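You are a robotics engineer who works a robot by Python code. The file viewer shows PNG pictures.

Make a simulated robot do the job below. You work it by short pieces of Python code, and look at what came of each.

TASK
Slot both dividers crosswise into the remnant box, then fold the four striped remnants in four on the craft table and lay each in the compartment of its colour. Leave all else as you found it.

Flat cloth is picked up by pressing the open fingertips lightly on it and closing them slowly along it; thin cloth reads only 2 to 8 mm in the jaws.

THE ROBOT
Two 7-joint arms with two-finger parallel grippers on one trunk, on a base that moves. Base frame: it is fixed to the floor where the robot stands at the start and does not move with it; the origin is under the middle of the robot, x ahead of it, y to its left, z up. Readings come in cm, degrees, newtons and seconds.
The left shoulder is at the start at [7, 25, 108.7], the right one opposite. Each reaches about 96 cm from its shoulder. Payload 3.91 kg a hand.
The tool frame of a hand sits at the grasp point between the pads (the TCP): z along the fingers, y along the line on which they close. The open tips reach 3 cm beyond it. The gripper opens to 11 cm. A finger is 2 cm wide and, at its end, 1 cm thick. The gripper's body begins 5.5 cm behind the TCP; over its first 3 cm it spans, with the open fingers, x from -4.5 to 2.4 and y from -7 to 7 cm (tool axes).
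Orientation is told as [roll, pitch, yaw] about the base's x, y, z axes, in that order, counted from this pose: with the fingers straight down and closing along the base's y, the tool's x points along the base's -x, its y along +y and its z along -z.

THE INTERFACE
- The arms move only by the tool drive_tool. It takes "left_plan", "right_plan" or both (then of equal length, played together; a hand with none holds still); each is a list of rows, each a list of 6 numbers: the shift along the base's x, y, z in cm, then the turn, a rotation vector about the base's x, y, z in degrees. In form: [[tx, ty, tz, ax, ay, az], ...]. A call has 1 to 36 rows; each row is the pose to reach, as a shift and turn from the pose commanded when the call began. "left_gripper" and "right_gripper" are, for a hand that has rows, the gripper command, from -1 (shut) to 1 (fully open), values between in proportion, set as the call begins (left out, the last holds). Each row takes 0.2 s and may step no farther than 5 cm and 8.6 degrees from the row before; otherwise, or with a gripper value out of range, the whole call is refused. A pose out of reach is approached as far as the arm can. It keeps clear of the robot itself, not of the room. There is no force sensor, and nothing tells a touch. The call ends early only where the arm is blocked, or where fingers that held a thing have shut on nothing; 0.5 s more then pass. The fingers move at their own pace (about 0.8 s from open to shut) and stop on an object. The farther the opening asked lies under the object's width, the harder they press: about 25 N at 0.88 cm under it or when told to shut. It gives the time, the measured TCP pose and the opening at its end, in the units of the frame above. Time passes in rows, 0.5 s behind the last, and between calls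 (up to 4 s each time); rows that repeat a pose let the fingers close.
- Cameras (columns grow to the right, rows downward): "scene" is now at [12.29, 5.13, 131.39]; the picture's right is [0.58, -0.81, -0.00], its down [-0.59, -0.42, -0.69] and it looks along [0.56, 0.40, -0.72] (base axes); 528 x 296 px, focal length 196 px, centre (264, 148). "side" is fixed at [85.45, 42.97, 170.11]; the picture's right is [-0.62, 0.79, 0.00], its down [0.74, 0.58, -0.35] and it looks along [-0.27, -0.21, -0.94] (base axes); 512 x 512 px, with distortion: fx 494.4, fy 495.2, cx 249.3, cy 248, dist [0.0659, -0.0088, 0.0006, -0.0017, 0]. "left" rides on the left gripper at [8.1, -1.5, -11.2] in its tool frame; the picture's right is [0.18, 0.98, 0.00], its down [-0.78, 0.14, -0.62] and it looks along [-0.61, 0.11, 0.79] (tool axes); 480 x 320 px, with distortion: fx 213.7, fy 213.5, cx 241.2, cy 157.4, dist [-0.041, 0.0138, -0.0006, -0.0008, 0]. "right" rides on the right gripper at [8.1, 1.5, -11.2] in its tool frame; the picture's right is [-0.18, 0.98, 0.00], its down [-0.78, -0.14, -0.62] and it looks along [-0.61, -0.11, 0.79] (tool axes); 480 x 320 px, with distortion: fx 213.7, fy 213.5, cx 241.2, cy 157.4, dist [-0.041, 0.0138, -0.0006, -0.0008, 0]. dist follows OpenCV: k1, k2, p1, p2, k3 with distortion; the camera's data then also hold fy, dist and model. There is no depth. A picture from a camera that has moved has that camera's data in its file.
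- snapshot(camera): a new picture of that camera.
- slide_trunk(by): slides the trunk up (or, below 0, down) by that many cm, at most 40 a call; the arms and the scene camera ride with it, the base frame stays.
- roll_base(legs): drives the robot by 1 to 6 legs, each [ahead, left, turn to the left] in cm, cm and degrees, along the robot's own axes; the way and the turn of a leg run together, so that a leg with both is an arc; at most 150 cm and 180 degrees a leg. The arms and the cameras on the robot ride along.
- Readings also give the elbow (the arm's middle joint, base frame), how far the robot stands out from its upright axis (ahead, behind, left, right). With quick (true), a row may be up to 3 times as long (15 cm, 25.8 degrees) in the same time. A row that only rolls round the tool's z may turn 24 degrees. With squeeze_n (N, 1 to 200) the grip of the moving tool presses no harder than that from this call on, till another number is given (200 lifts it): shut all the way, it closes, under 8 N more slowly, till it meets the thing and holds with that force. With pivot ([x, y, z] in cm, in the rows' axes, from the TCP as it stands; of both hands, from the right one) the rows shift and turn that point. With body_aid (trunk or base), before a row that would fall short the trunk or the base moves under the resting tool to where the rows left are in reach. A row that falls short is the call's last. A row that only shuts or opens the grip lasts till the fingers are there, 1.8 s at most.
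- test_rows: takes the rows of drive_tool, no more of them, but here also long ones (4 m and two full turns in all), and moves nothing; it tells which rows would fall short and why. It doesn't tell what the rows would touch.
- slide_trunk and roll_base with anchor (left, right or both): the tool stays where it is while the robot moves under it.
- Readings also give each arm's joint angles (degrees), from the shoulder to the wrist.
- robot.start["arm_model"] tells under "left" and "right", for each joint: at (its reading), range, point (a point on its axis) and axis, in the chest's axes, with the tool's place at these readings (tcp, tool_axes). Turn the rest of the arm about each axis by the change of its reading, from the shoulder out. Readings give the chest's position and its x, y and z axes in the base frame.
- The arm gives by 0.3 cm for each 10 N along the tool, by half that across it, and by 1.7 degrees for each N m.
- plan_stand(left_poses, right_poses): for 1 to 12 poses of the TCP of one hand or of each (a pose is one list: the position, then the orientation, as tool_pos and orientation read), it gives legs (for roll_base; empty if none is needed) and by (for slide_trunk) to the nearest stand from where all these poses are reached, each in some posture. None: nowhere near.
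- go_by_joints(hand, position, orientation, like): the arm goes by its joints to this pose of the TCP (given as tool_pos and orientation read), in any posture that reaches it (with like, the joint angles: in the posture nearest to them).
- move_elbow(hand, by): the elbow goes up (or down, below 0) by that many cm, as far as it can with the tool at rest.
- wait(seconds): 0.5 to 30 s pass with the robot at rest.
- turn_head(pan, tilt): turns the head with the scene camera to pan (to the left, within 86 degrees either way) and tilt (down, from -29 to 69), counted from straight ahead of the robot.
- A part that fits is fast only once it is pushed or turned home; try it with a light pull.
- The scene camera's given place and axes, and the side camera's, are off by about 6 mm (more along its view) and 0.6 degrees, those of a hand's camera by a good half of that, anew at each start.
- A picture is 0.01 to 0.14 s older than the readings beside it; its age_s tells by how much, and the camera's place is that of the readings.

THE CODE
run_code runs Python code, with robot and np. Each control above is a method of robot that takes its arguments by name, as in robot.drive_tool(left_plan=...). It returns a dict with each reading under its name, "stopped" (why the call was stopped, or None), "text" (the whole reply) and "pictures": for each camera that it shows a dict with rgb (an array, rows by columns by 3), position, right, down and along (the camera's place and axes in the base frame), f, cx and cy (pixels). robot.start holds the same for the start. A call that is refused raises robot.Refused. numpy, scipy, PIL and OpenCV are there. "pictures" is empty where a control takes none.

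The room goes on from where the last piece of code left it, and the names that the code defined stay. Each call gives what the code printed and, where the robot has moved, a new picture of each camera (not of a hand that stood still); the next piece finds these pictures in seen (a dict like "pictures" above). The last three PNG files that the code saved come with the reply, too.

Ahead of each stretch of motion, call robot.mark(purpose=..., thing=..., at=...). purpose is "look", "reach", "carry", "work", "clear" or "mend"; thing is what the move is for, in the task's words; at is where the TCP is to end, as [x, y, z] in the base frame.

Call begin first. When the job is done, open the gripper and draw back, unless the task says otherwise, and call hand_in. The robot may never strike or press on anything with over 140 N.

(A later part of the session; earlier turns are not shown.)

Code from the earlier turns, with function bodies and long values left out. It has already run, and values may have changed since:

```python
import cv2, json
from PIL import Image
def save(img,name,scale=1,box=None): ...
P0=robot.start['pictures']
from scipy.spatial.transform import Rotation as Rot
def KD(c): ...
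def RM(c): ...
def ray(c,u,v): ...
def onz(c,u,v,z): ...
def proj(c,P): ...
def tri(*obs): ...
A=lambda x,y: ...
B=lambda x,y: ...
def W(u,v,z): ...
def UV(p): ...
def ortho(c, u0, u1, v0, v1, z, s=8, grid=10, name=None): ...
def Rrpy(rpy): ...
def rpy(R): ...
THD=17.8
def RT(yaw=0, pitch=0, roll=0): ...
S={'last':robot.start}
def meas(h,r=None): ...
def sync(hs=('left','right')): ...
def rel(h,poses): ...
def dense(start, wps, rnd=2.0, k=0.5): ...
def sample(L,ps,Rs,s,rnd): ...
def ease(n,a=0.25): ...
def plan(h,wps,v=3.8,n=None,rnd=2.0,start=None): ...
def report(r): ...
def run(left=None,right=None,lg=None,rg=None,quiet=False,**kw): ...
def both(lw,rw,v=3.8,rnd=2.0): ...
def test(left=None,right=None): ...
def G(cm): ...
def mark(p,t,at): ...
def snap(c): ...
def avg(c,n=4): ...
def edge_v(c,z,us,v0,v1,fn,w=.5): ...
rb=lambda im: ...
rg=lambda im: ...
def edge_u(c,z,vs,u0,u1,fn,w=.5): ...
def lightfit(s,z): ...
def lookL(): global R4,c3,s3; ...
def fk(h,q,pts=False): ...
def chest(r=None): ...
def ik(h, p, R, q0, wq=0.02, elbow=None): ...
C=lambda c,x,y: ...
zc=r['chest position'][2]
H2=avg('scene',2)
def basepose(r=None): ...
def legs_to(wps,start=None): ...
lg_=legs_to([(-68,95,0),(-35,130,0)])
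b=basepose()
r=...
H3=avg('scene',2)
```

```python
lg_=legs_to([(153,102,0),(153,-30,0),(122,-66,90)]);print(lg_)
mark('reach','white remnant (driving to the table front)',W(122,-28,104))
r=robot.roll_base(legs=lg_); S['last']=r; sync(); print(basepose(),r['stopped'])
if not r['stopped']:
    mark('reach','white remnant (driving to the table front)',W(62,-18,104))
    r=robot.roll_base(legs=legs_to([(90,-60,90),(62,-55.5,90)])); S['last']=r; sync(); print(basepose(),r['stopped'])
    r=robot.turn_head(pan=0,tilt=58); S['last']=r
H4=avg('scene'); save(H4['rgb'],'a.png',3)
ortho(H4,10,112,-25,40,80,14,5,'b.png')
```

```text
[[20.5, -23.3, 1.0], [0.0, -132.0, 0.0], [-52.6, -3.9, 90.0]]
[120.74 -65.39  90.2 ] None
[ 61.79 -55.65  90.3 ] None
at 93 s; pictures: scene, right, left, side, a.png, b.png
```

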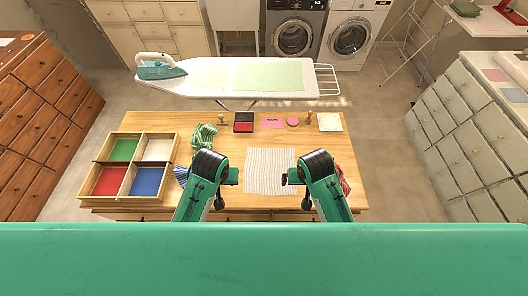

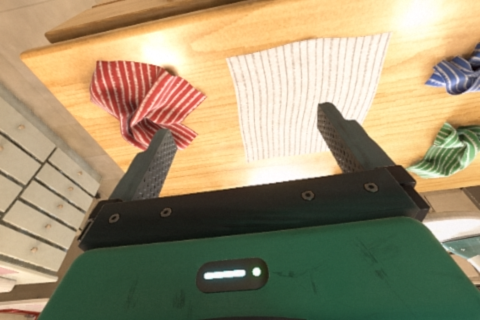

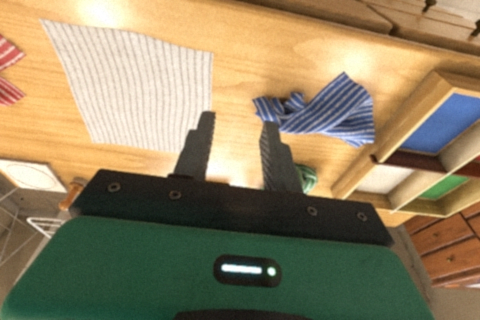

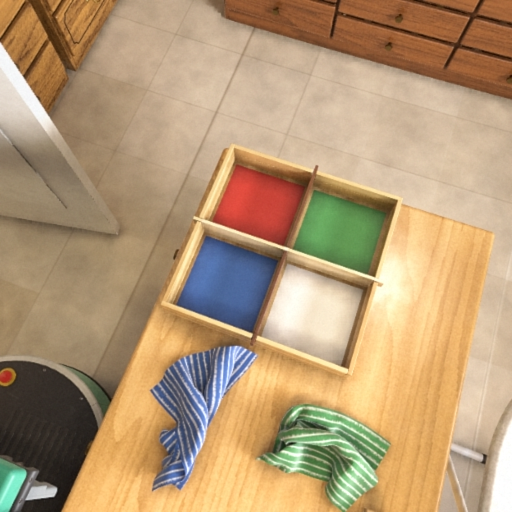

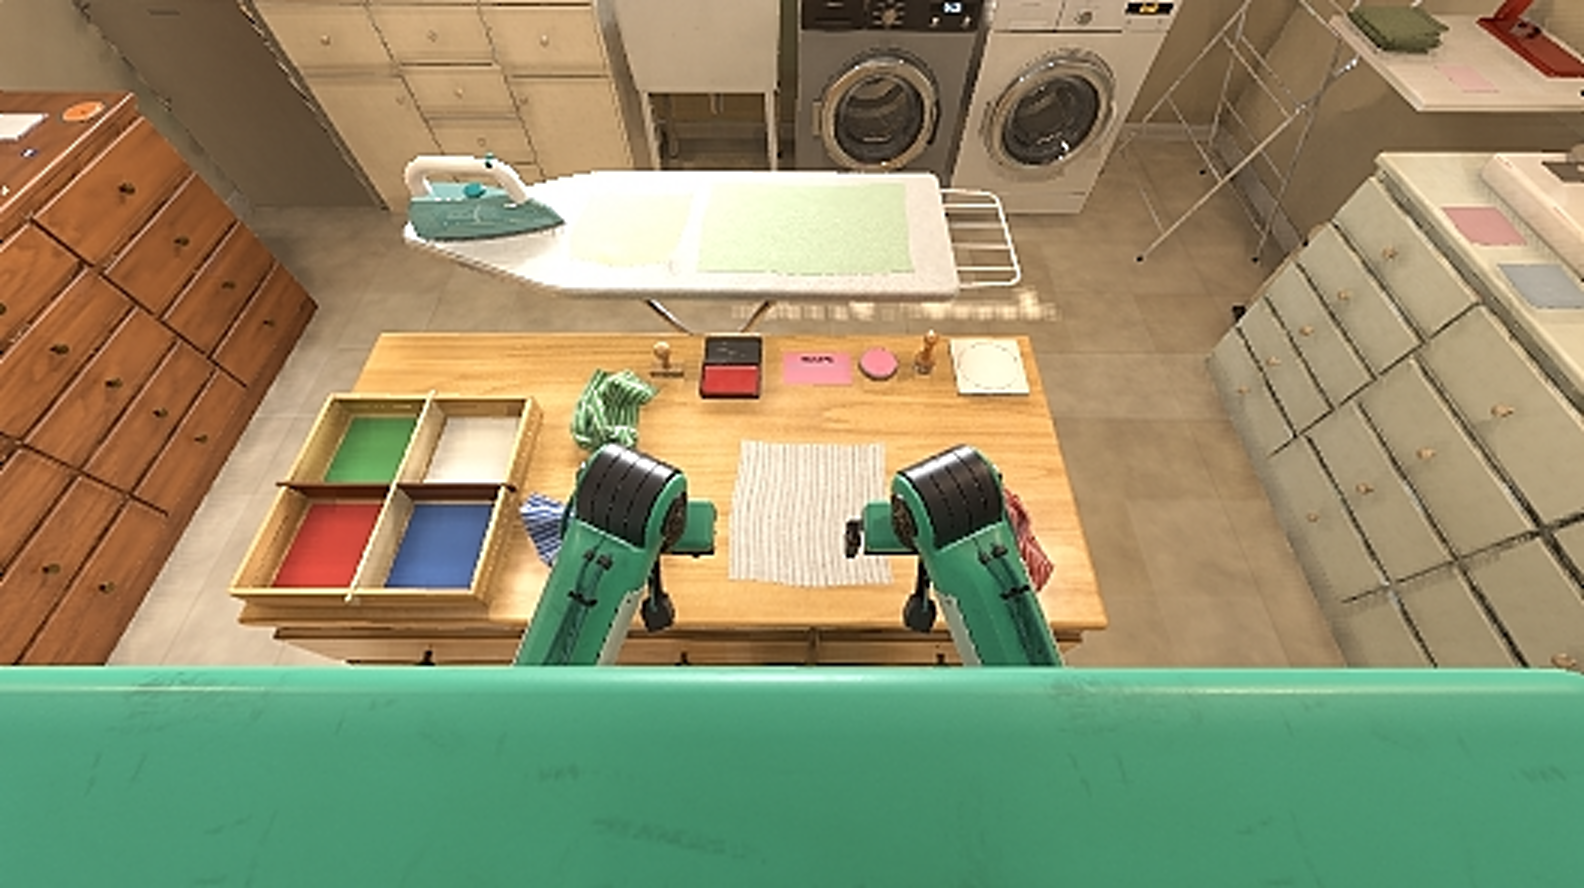

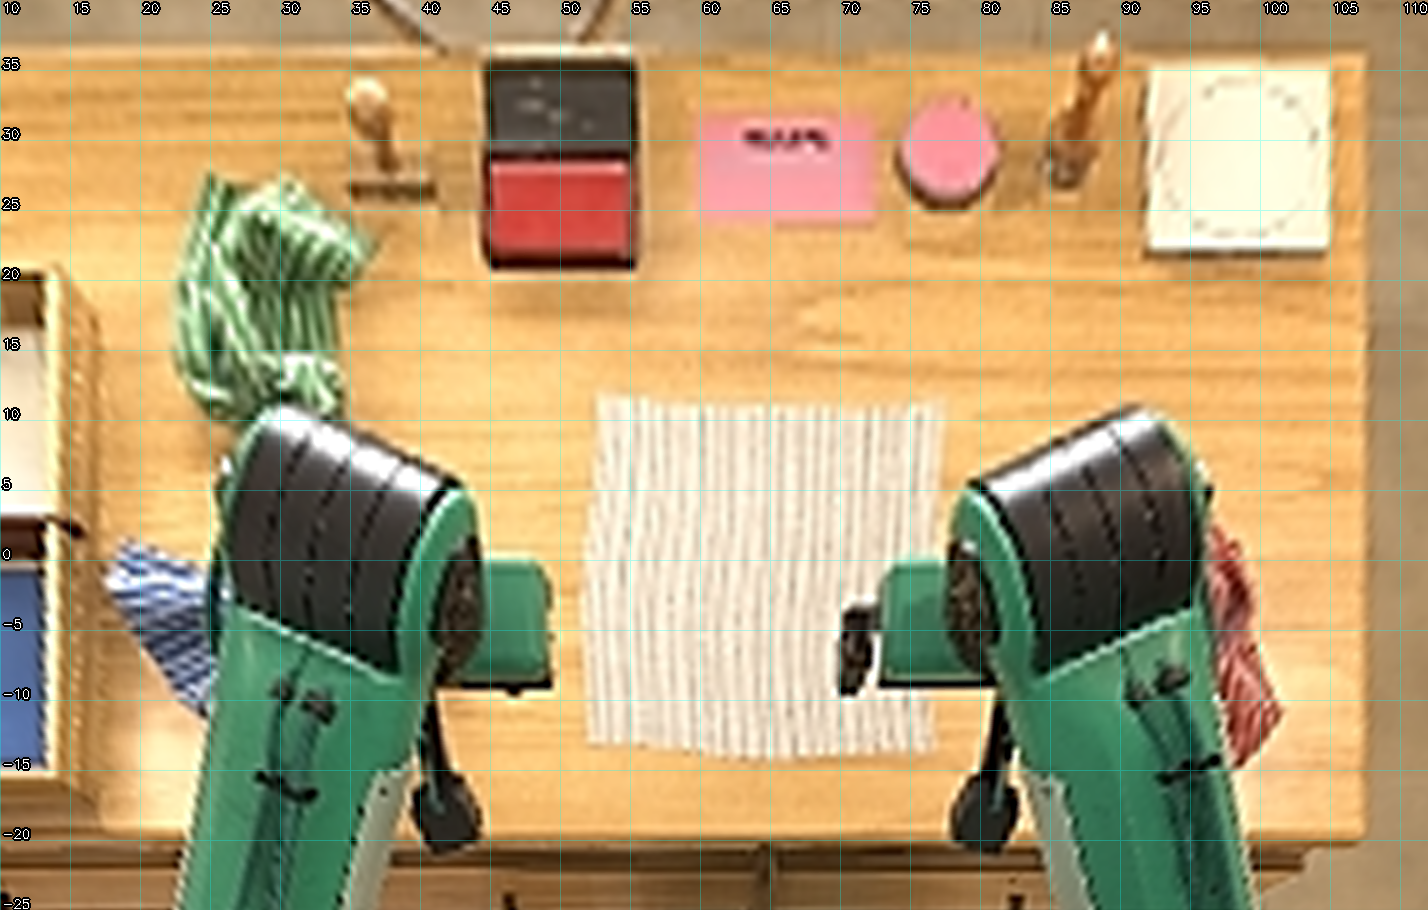

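```python
La=avg('left');Ra=avg('right')
ortho(La,45,85,-21,18,80,28,2,'a.png');ortho(Ra,45,85,-21,18,80,28,2,'b.png');ortho(Ra,76,108,-20,10,80,36,2,'c.png')
for k,(l,r_) in {'NL':((213,53),(390,33)),'NR':((40,18),(226,58)),'FR':((96,146),(248,162))}.items():
    p,e=tri((La,*l),(Ra,*r_)); print(k,UV(p),e)
```

```text
NL [ 53.16 -13.65  81.04] [0.18, 0.18]
NR [ 76.97 -14.22  81.23] [0.01, 0.01]
FR [77.37 10.96 80.91] [0.36, 0.36]
at 93 s; pictures: a.png, b.png, c.png
```

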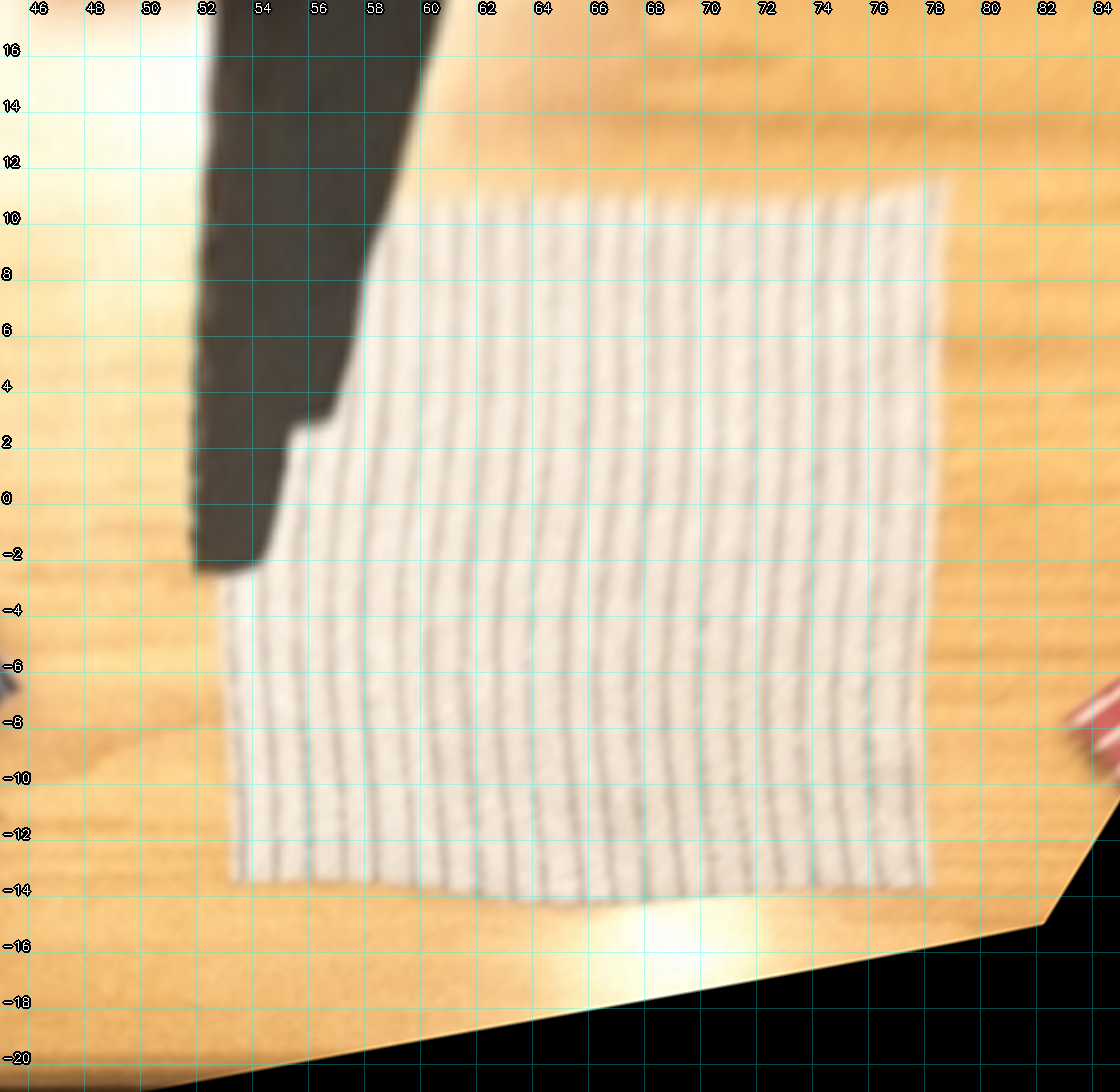

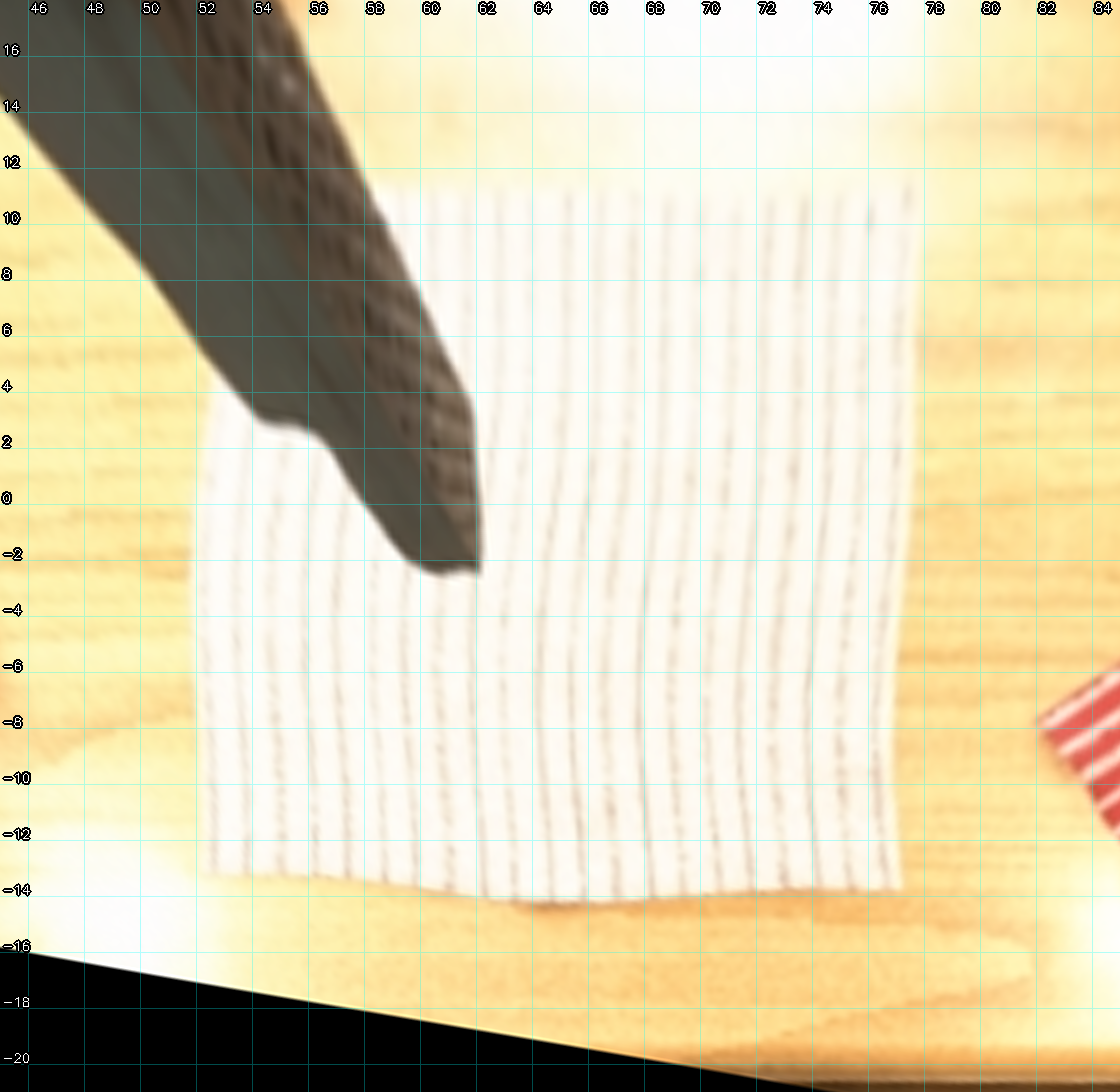

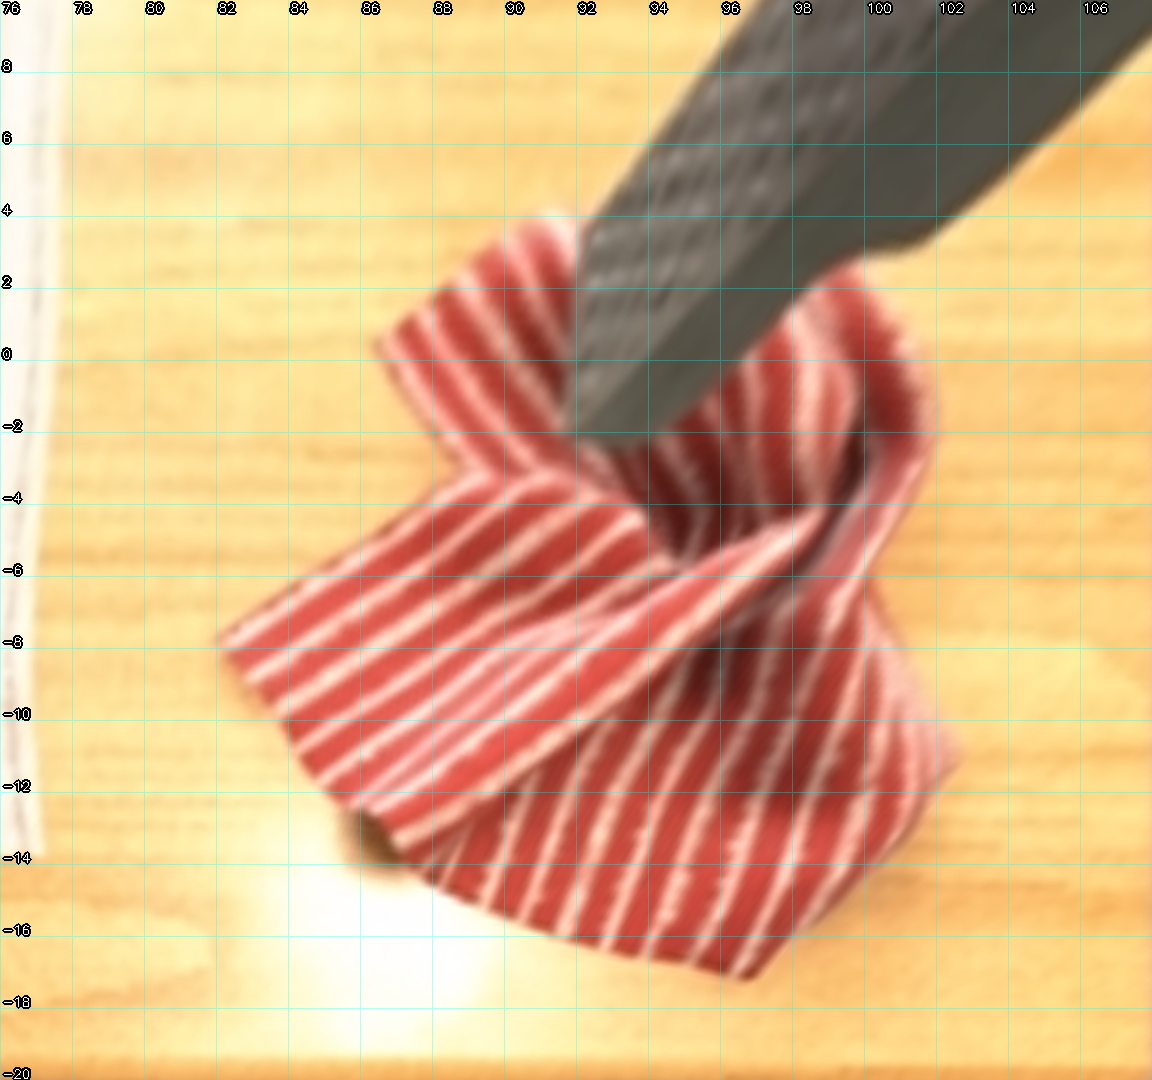

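```python
def camtool(c,p,R):
    Rt=R.as_matrix(); return Rt.T@(c['position']-p), RM(c)@Rt
st=robot.start
out=[]
for h,c in (('left',P0['left']),('right',P0['right'])):
    p,R=meas(h,st); t,M=camtool(c,p,R); print(h,t,M)
    im=cv2.resize(c['rgb'],None,fx=8,fy=8,interpolation=cv2.INTER_CUBIC)
    for sx in(-1,1):
      for sy in(-1,1):
        q=proj(c,p+R.apply([sx*1,sy*5.5,3]))[0]; print(sx,sy,q); cv2.circle(im,(int(q[0]*8+3.5),int(q[1]*8+3.5)),3,(255,0,0),-1)
    out.append(np.hstack([im[90*8:160*8,130*8:200*8],im[90*8:160*8,285*8:355*8]]))
Image.fromarray(np.vstack(out)).save('a.png')
```

```text
left [  8.    -1.51 -11.23] [[ 0.18  0.98 -0.  ]
 [-0.78  0.14 -0.62]
 [-0.61  0.11  0.79]]
-1 -1 [168.8  126.75]
-1 1 [305.89 147.62]
1 -1 [168.1  102.42]
1 1 [315.24 126.62]
right [  8.07   1.49 -11.16] [[-0.18  0.98 -0.  ]
 [-0.77 -0.14 -0.62]
 [-0.61 -0.11  0.79]]
-1 -1 [176.9 148.8]
-1 1 [314.11 127.79]
1 -1 [167.48 127.85]
1 1 [314.79 103.54]
at 93 s; pictures: a.png
```

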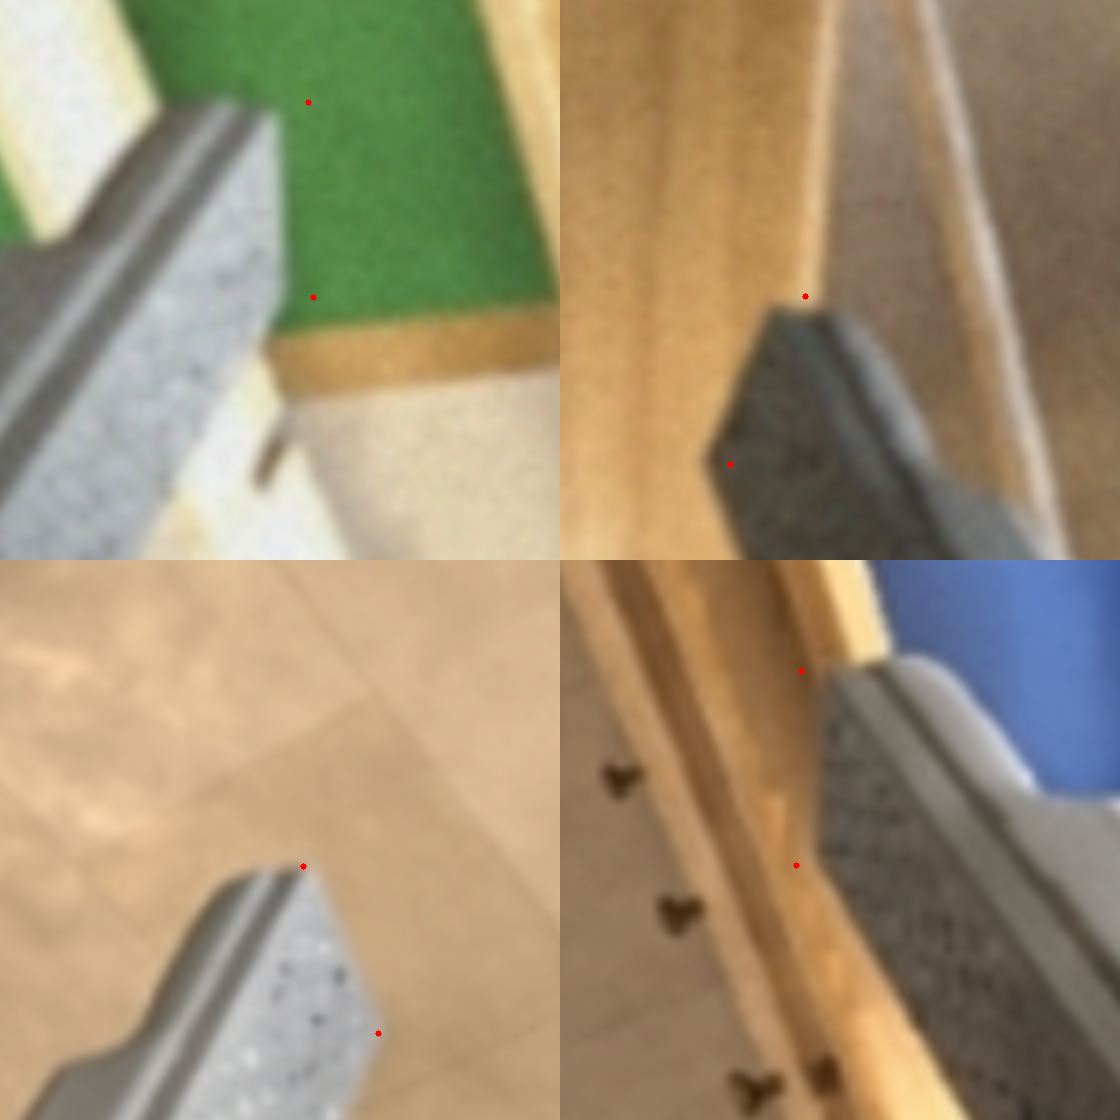

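```python
FIX={'left':(3.7,-0.8),'right':(-1.9,0.2)}
def fixcam(c,h):
    q=dict(c); dx,dy=FIX[h]; r_,d_,a_=[np.array(c[k],float) for k in('right','down','along')]
    q['position']=np.array(c['position'])+(r_*dx+d_*dy)*.5*16.5/213.7
    rot=Rot.from_rotvec((d_*dx-r_*dy)*.5/213.7)
    for k,v in(('right',r_),('down',d_),('along',a_)): q[k]=rot.apply(v)
    return q
def cam(h,n=3):
    c=avg(h,n); return fixcam(c,h) if h in FIX else c
Laf=fixcam(La,'left');Raf=fixcam(Ra,'right')
for k,(l,r_) in {'NL':((213,53),(390,33)),'NR':((40,18),(226,58)),'FR':((96,146),(248,162))}.items():
    print(k,UV(onz(Laf,*l,80.1)),UV(onz(Raf,*r_,80.1)))
ZT=80.0
def tip(u,v,z,yaw=90,pitch=0,roll=0):
    R=RT(yaw,pitch,roll); return (W(u,v,z)-R.apply([0,0,3.0]),R)
def tipUV(h):
    p,R=meas(h); return UV(p+R.apply([0,0,3.0]))
def tochest(pose,zc=None,bp=None):
    c0,Rc=chest()
    if zc: c0=np.array([c0[0],c0[1],zc])
    return Rc.T@(pose[0]-c0),Rc.T@pose[1].as_matrix()
for zc in(135,128,122):
  for h,u in(('left',57),('right',73)):
    q=np.array([10,30,-30,110,20,-90,30.])
    for ps in(tip(u,10,80,90,15),tip(u,-1,90,90,-20),tip(u,-12,81.5,90,-65)):
        q,e,P=ik(h,*tochest(ps,zc),q,wq=.002); print(zc,h,q.round(),round(e,2),P[3].round())
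```

```text
NL [ 52.83 -13.62  80.1 ] [ 52.79 -13.03  80.1 ]
NR [ 77.32 -13.83  80.1 ] [ 77.31 -13.78  80.1 ]
FR [77.44 12.16 80.1 ] [77.75 11.32 80.1 ]
135 left [ 50.  -9. -31.  30.  24. -92.  22.] 0.0 [ 38.  18. -24.]
135 left [ 19.   7. -39. 103.   5. -98.  40.] 0.0 [ 21.  28. -37.]
135 left [  3.  22. -68. 102. -55. -67.  87.] 0.0 [  9.  38. -37.]
135 right [ 46.  -1. -31.  39.  26. -96.  20.] 0.0 [ 37. -23. -27.]
135 right [ 17.  13. -34. 107.   9. -97.  36.] 0.0 [ 20. -33. -37.]
135 right [ -3.  28. -60. 107. -56. -60.  87.] 0.0 [  6. -43. -36.]
128 left [  48.   -5.  -31.   45.   26. -104.   26.] 0.0 [ 37.  20. -25.]
128 left [  25.    7.  -39.  109.    9. -108.   42.] 0.0 [ 25.  28. -35.]
128 left [  6.  25. -70. 114. -49. -75.  80.] 0.0 [ 12.  40. -37.]
128 right [  46.    1.  -31.   52.   28. -107.   24.] 0.0 [ 37. -25. -27.]
128 right [  22.   13.  -34.  113.   13. -107.   38.] 0.0 [ 23. -33. -36.]
128 right [ -1.  31. -61. 118. -49. -67.  79.] 0.0 [  7. -44. -35.]
122 left [  49.   -4.  -31.   53.   28. -112.   29.] 0.0 [ 38.  21. -25.]
122 left [  33.    9.  -42.  112.   17. -115.   47.] 0.0 [ 29.  30. -32.]
122 left [ 15.  27. -76. 122. -43. -85.  78.] 0.0 [ 17.  41. -35.]
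122 right [  47.    2.  -30.   59.   30. -114.   27.] 0.0 [ 37. -26. -26.]
122 right [  29.   15.  -35.  117.   19. -115.   43.] 0.0 [ 27. -34. -33.]
122 right [  6.  34. -66. 127. -43. -77.  75.] 0.0 [ 11. -46. -34.]
at 93 s; pictures: none, as the robot has not moved
```

```python
mark('reach','white remnant',tip(55.5,10.3,84,90,15)[0])
r=robot.slide_trunk(by=-13); S['last']=r; sync()
l,rr=both([tip(55.5,7,88,90,10),tip(55.5,10.2,84,90,15)],[tip(75.1,7,88,90,10),tip(75.1,10.2,84,90,15)])
l2=[tip(55.5,10.2,80,90,15),tip(57.1,10.2,80,90,15),tip(57.1,-1,90,90,-20),tip(57.1,-12,81.5,90,-65)]
r2=[tip(75.1,10.2,80,90,15),tip(73.4,10.2,80,90,15),tip(73.4,-1,90,90,-20),tip(73.4,-12,81.5,90,-65)]
t=test(left=l+plan('left',l2,n=20,start=l[-1]),right=rr+plan('right',r2,n=20,start=rr[-1]))
if 'every row' in t['text']:
    r=run(left=l,right=rr,lg=G(3.6),rg=G(3.6))
    Lb=cam('left');Rb=cam('right')
    a=np.hstack([ortho(Lb,48,64,2,18,80.1,40,1),ortho(Rb,66,82,2,18,80.1,40,1)]);Image.fromarray(a).save('a.png')
```

```text
every row is in reach
left UV [55.58 11.06 86.88] rpy [ -0.1  14.9 107.9] open 3.54 err [ 0.05  0.1  -0.02] J [60.1, 6.9, -71.5, 48.9, 67.8, -92.0, 38.8]
right UV [75.11 11.02 86.78] rpy [  0.2  15.1 108.1] open 3.59 err [ 0.    0.04 -0.12] J [49.0, 9.7, -45.5, 55.2, 45.4, -102.9, 29.7]
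stopped: None t 100.2 base [132.7, -5.0, 108.1] chest [132.65, -4.23, 131.94]
at 100 s; pictures: scene, right, left, side, a.png
```

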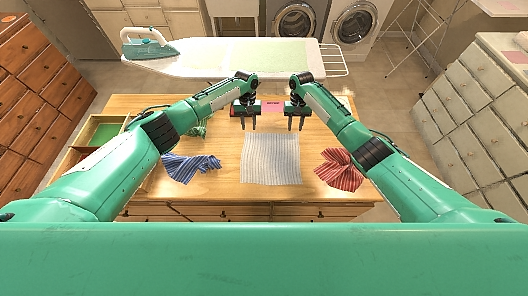

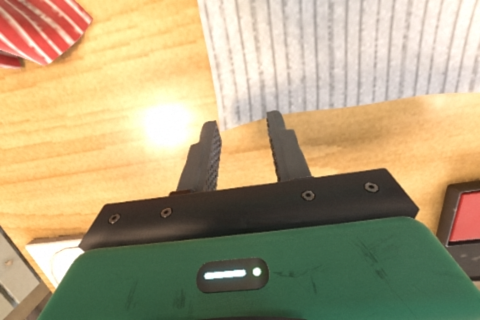

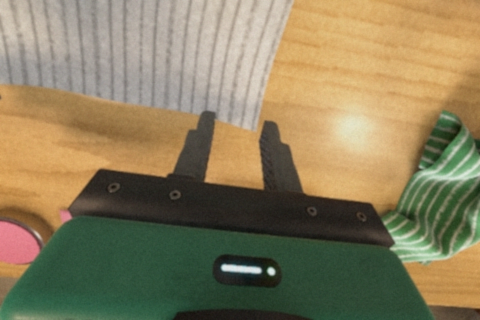

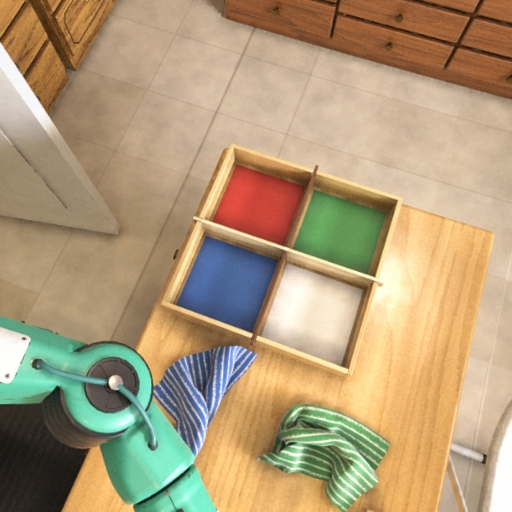

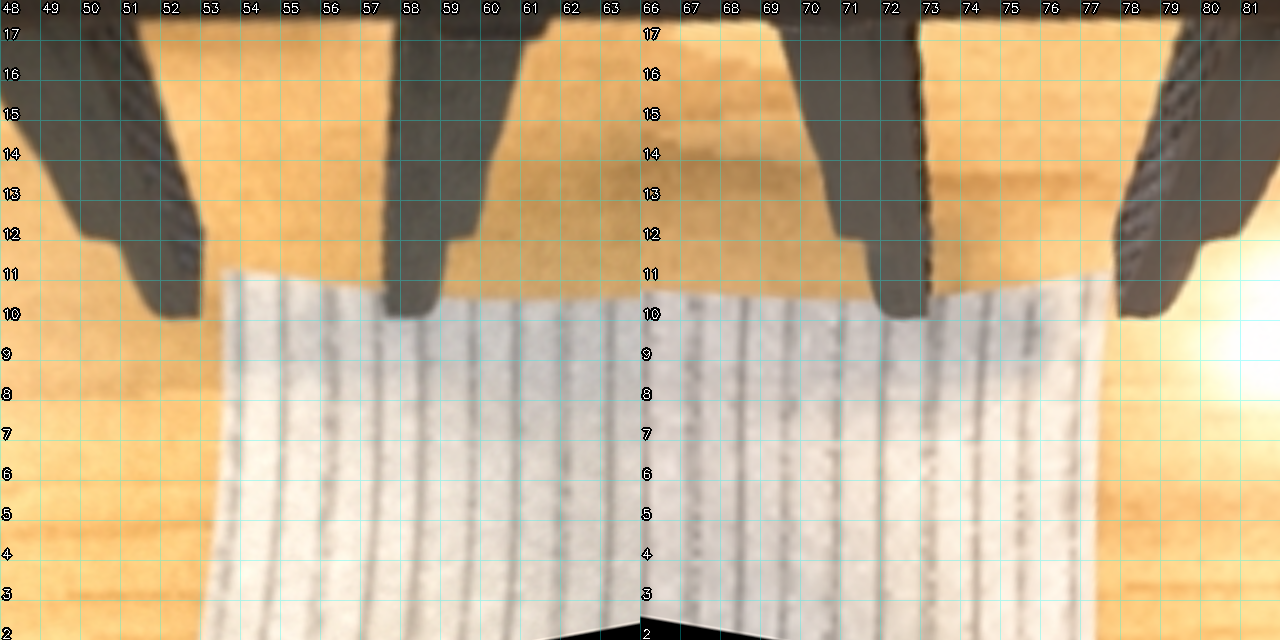

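```python
l,rr=both([tip(56.15,9.25,81.5,90,15),tip(56.15,9.25,80.2,90,15)],[tip(75.1,9.25,81.5,90,15),tip(75.1,9.25,80.2,90,15)],v=1.5,rnd=.7)
r=run(left=l,right=rr); print(tipUV('left'),tipUV('right'))
```

```text
left UV [56.18 10.07 83.24] rpy [ -0.2  14.7 107.9] open 3.52 err [0.01 0.05 0.14] J [57.6, 5.0, -72.0, 45.3, 66.1, -88.6, 37.4]
right UV [75.16 10.16 83.47] rpy [  0.1  14.8 108.1] open 3.59 err [0.02 0.15 0.37] J [47.1, 9.1, -46.0, 52.8, 44.1, -99.2, 28.5]
stopped: None t 101.5 base [132.7, -4.99, 108.1] chest [132.68, -4.43, 131.97]
[56.19  9.31 80.34] [75.16  9.39 80.57]
at 102 s; pictures: scene, right, left, side
```

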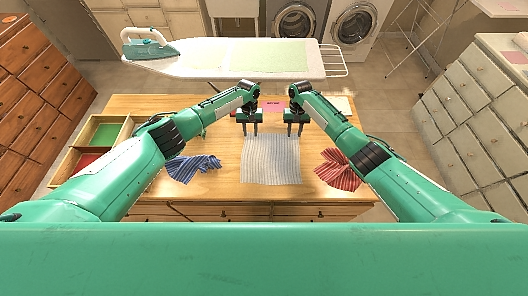

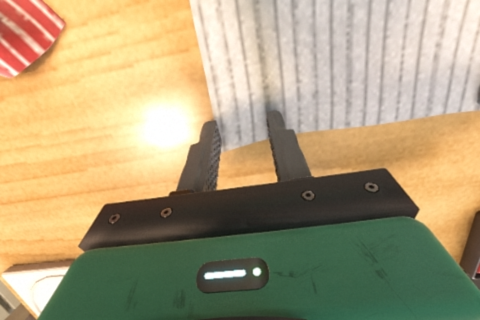

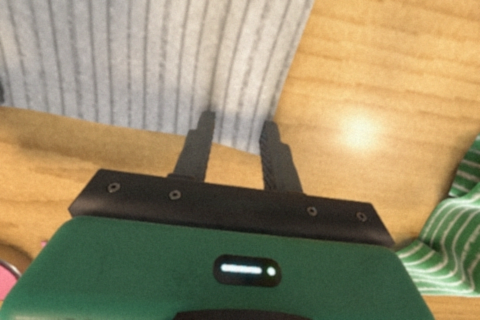

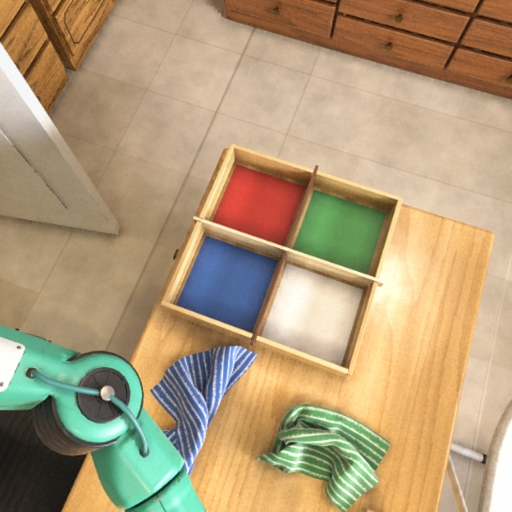

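```python
mark('work','white remnant',tip(57.8,9.25,80.2,90,15)[0])
ts=[.35,.65,.85,1,1]
l=[tip(56.15+1.6*t,9.25,80.2,90,15) for t in ts]; rr=[tip(75.1-1.6*t,9.25,80.52,90,15) for t in ts]
r=run(left=l,right=rr,lg=-1,rg=-1,squeeze_n=7)
Lb=cam('left');Rb=cam('right')
a=np.hstack([cv2.resize(x['rgb'][40:200,160:320],None,fx=4,fy=4,interpolation=cv2.INTER_CUBIC) for x in (Lb,Rb)]);Image.fromarray(a).save('a.png')
```

```text
left UV [57.87 10.12 83.25] rpy [ -0.2  15.  107.7] open 1.43 err [0.09 0.13 0.15] J [58.0, 2.6, -71.9, 42.9, 65.9, -88.6, 37.3]
right UV [73.5  10.09 83.49] rpy [  0.  15. 108.] open 1.58 err [-0.02  0.06  0.07] J [47.5, 7.4, -46.3, 51.9, 43.7, -99.3, 29.5]
stopped: None t 103.0 base [132.7, -4.99, 108.1] chest [132.67, -4.35, 131.93]
at 104 s; pictures: scene, right, left, side, a.png
```

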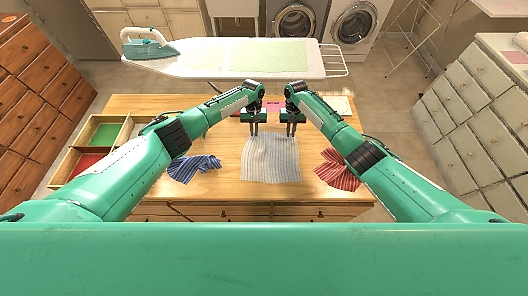

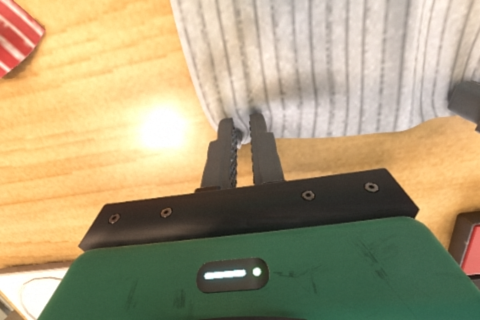

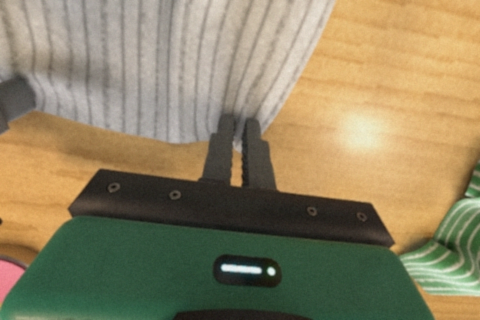

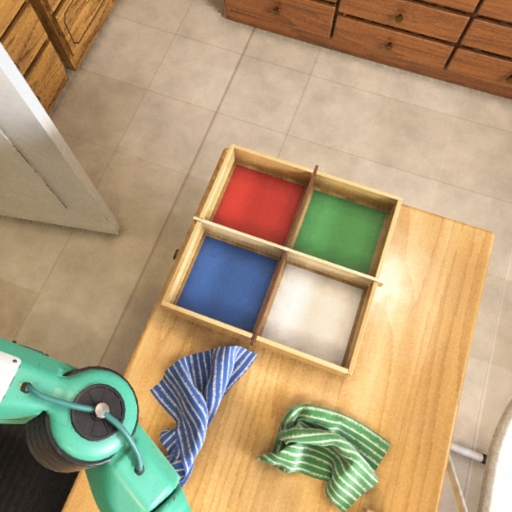

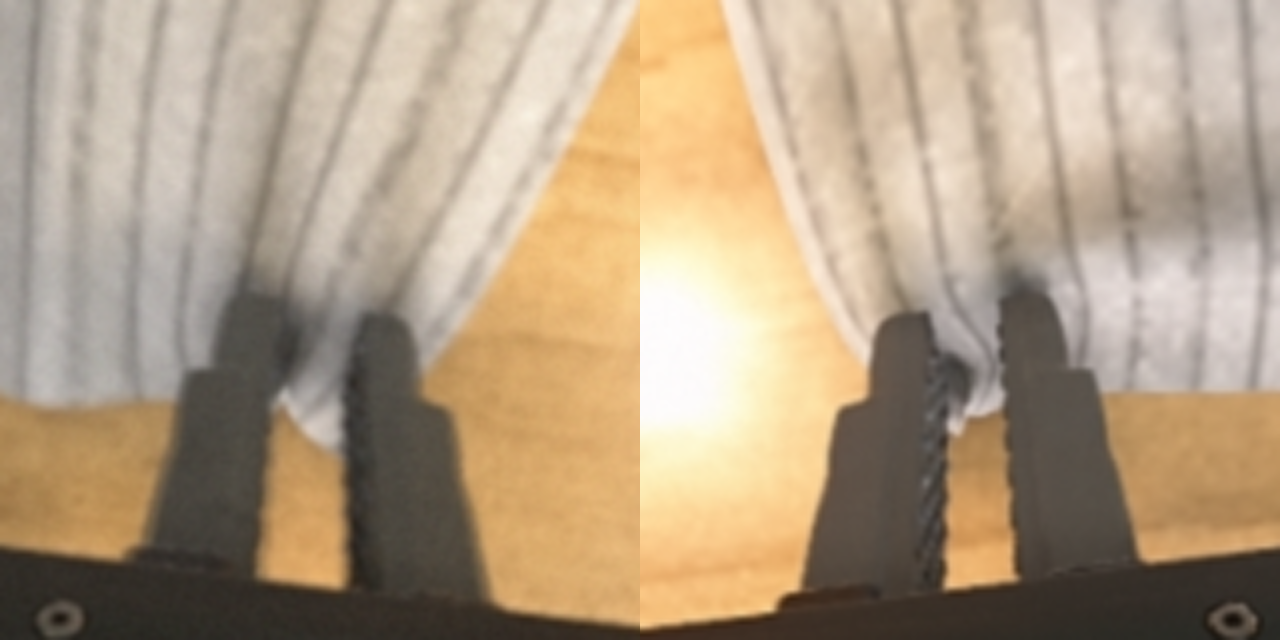

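```python
r=run(left=[tip(57.75,9.25,80.25,90,15)],right=[tip(73.5,9.25,80.55,90,15)],lg=-1,rg=-1,squeeze_n=25)
l,rr=both([tip(57.6,8.6,82,90,12),tip(57.5,4.5,86.5,90,-5)],[tip(73.6,8.6,82.3,90,12),tip(73.6,4.5,86.8,90,-5)],v=2.2)
r=run(left=l,right=rr)
def look(name='a.png',box=(10,112,-25,40),s=14):
    global Hs
    Hs=cam('scene'); ortho(Hs,*box,80,s,5,name)
Hs=cam('scene'); save(Hs['rgb'],'a.png',8,(200,90,350,200))
```

```text
left UV [57.89 10.11 83.25] rpy [ -0.1  14.9 107.5] open 0.2 err [0.11 0.12 0.1 ] J [58.0, 2.7, -71.9, 43.1, 65.7, -88.6, 37.3]
right UV [73.48 10.14 83.5 ] rpy [  0.1  15.  107.9] open 0.26 err [-0.06  0.1   0.05] J [47.5, 7.4, -46.2, 51.8, 43.7, -99.3, 29.5]
stopped: None t 103.8 base [132.7, -4.99, 108.1] chest [132.66, -4.33, 131.93]
left UV [57.49  4.29 89.52] rpy [  0.1  -5.  108. ] open 0.2 err [-0.02  0.05  0.03] J [55.6, 18.8, -75.7, 84.8, 53.0, -86.5, 62.3]
right UV [73.6   4.28 89.67] rpy [  0.1  -4.8 107.8] open 0.22 err [-0.01  0.05 -0.12] J [37.1, 19.5, -47.0, 90.3, 36.1, -99.0, 44.8]
stopped: None t 106.0 base [132.7, -5.0, 108.1] chest [132.66, -4.31, 131.86]
at 106 s; pictures: scene, right, left, side, a.png
```

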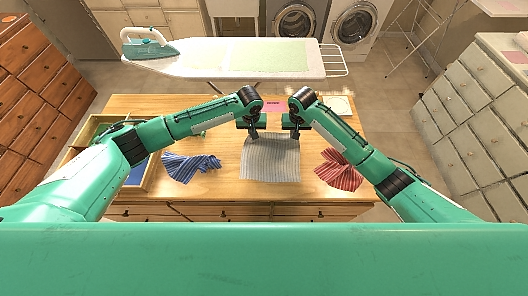

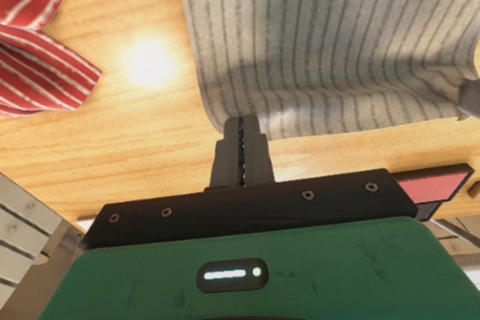

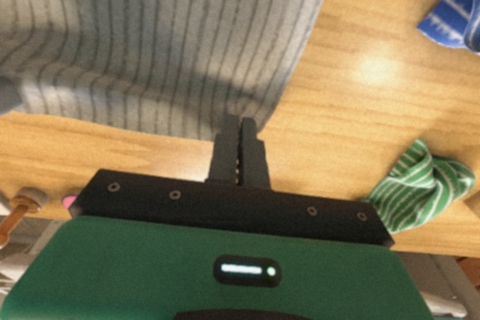

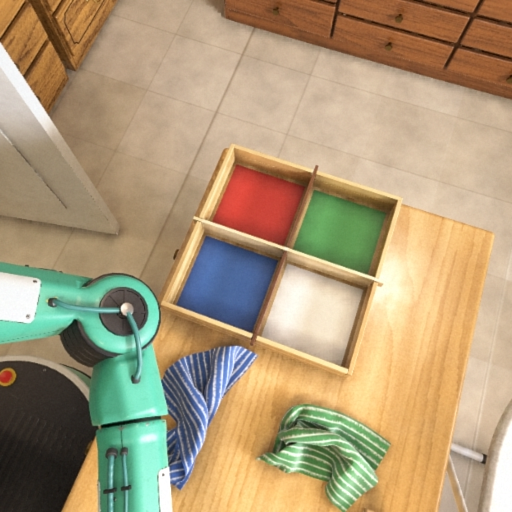

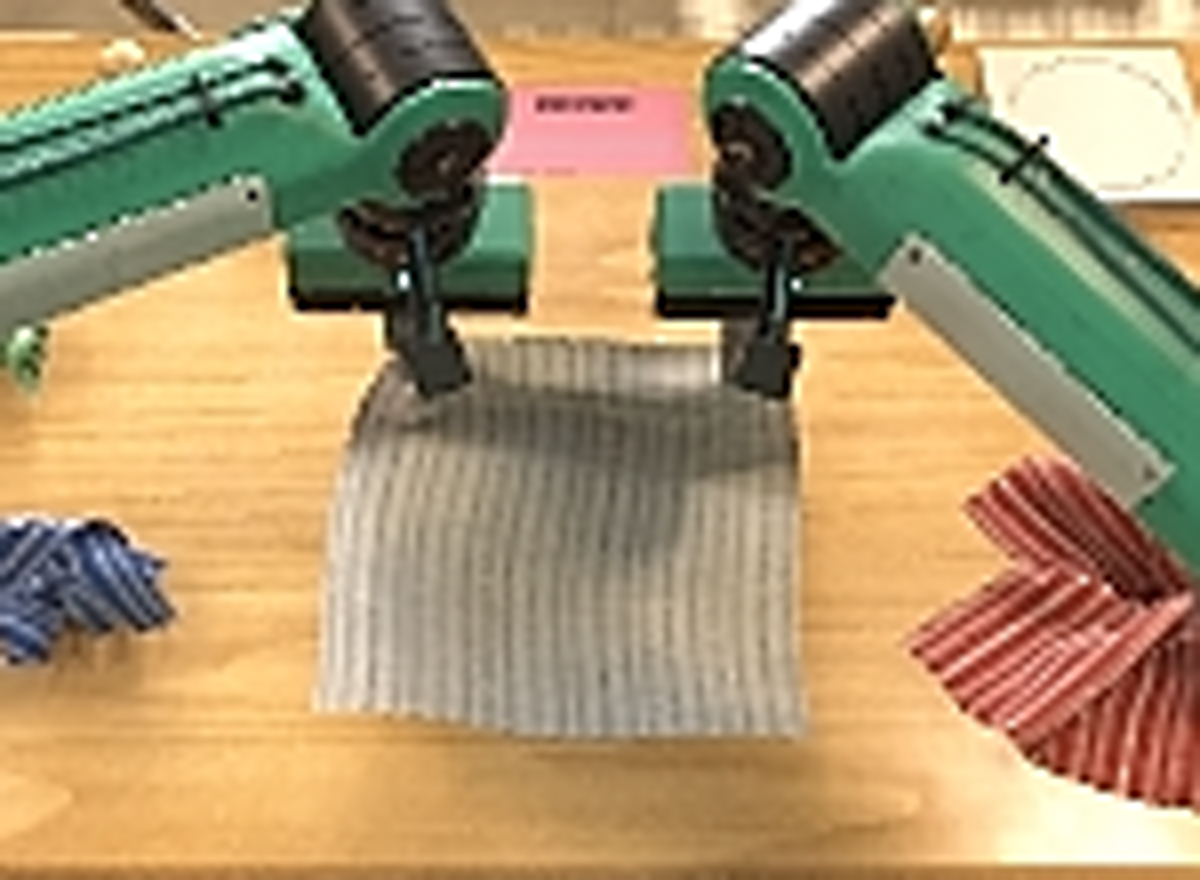

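```python
a=np.hstack([ortho(H4,48,82,-20,14,80.1,20,2),ortho(Hs,48,82,-20,14,80.1,20,2)]);Image.fromarray(a).save('a.png')
Lb=cam('left');Rb=cam('right')
a=np.hstack([ortho(Lb,48,82,-20,14,80.1,20,2),ortho(Rb,48,82,-20,14,80.1,20,2)]);Image.fromarray(a).save('b.png')
```

```text
at 106 s; pictures: a.png, b.png
```

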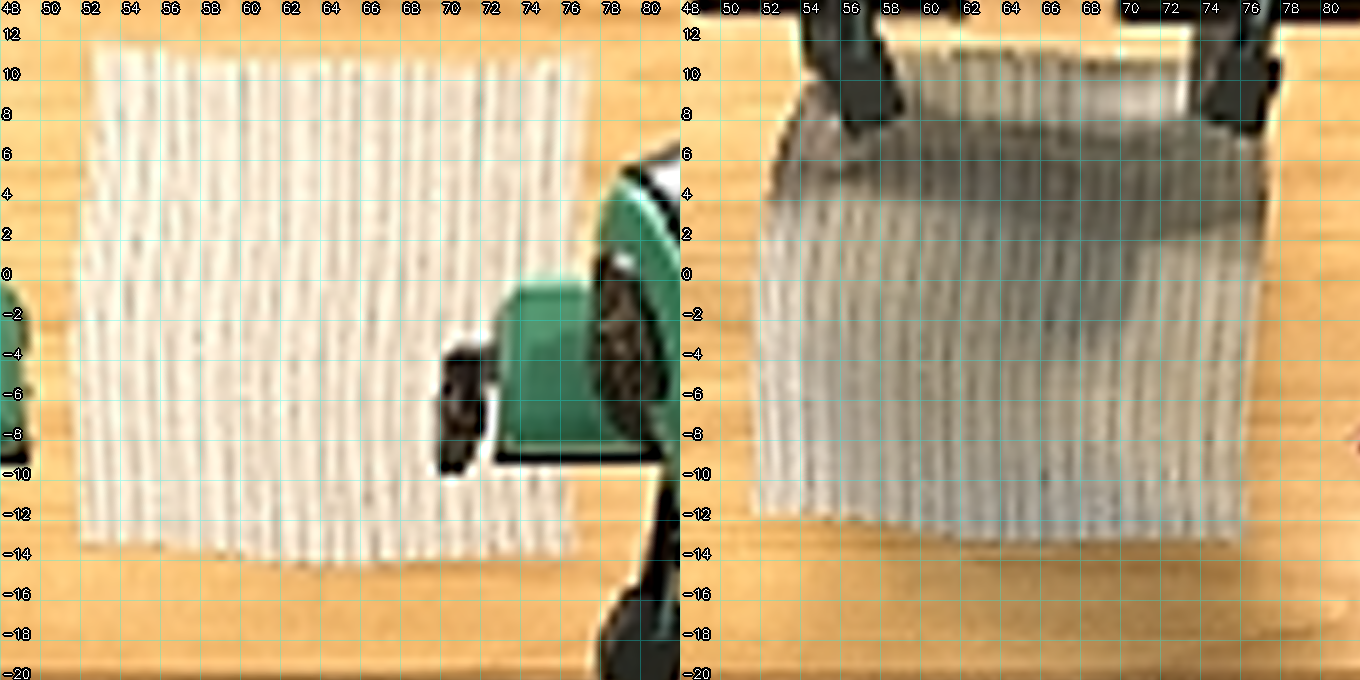

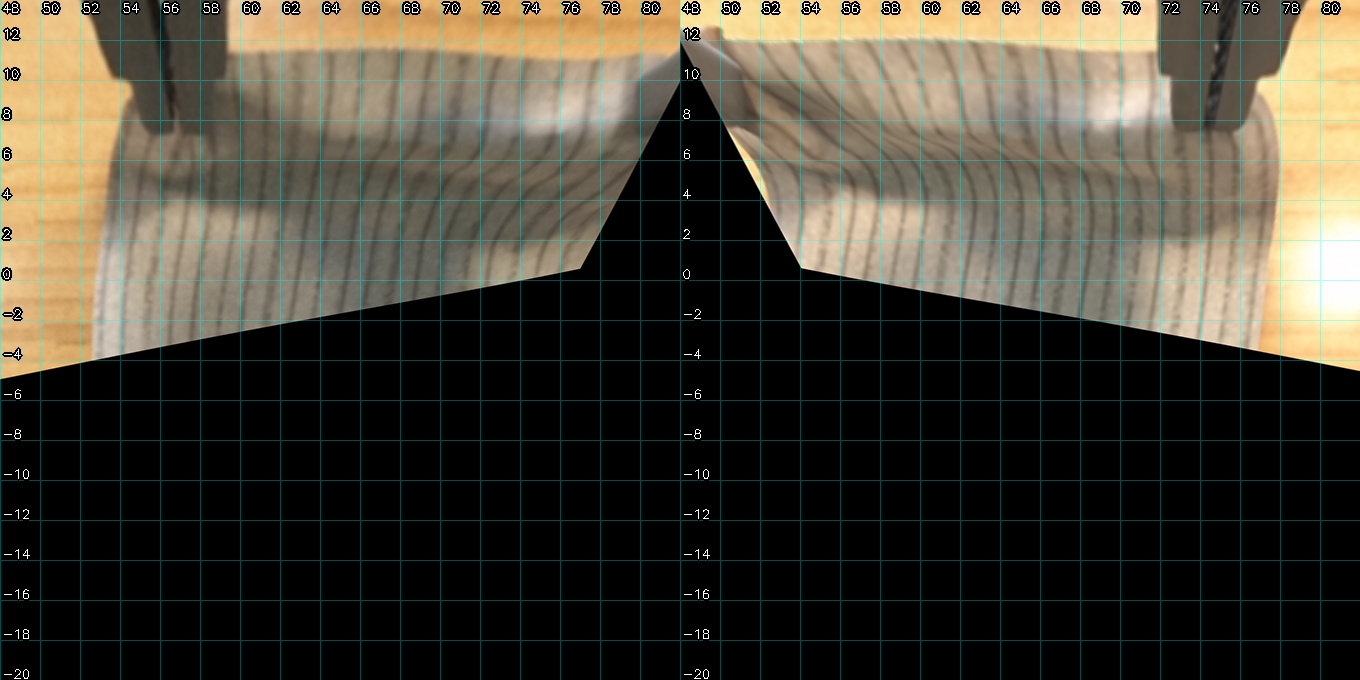

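```python
mark('work','white remnant',tip(56.4,-10.4,82,90,-62)[0])
l,rr=both([tip(57.1,-1,89.3,90,-27),tip(56.7,-6.5,86.2,90,-48),tip(56.4,-10.2,82.0,90,-62)],[tip(73.3,-1.4,89.5,90,-27),tip(72.9,-7.2,86.4,90,-48),tip(72.7,-11.1,82.2,90,-62)],v=2.5)
t=test(left=l,right=rr)
if 'every row' in t['text']:
    r=run(left=l,right=rr)
    Lb=cam('left');Rb=cam('right');Hs=cam('scene')
    a=np.vstack([cv2.resize(x['rgb'][0:220,0:480],None,fx=2.5,fy=2.5,interpolation=cv2.INTER_CUBIC) for x in (Lb,Rb)]);Image.fromarray(a).save('a.png')
    save(Hs['rgb'],'b.png',8,(200,110,350,220))
```

```text
every row is in reach
left UV [ 56.45 -12.87  83.49] rpy [  0.1 -61.9 107.7] open 0.2 err [ 0.05 -0.01  0.08] J [36.8, 26.3, -103.3, 109.3, -30.6, -89.3, 103.9]
right UV [ 72.71 -13.77  83.49] rpy [  0.5 -62.  107.3] open 0.22 err [ 0.02 -0.01 -0.12] J [5.1, 32.5, -67.4, 113.7, -45.2, -69.3, 84.5]
stopped: None t 109.2 base [132.7, -4.99, 108.1] chest [132.74, -4.53, 131.96]
at 110 s; pictures: scene, right, left, side, a.png, b.png
```

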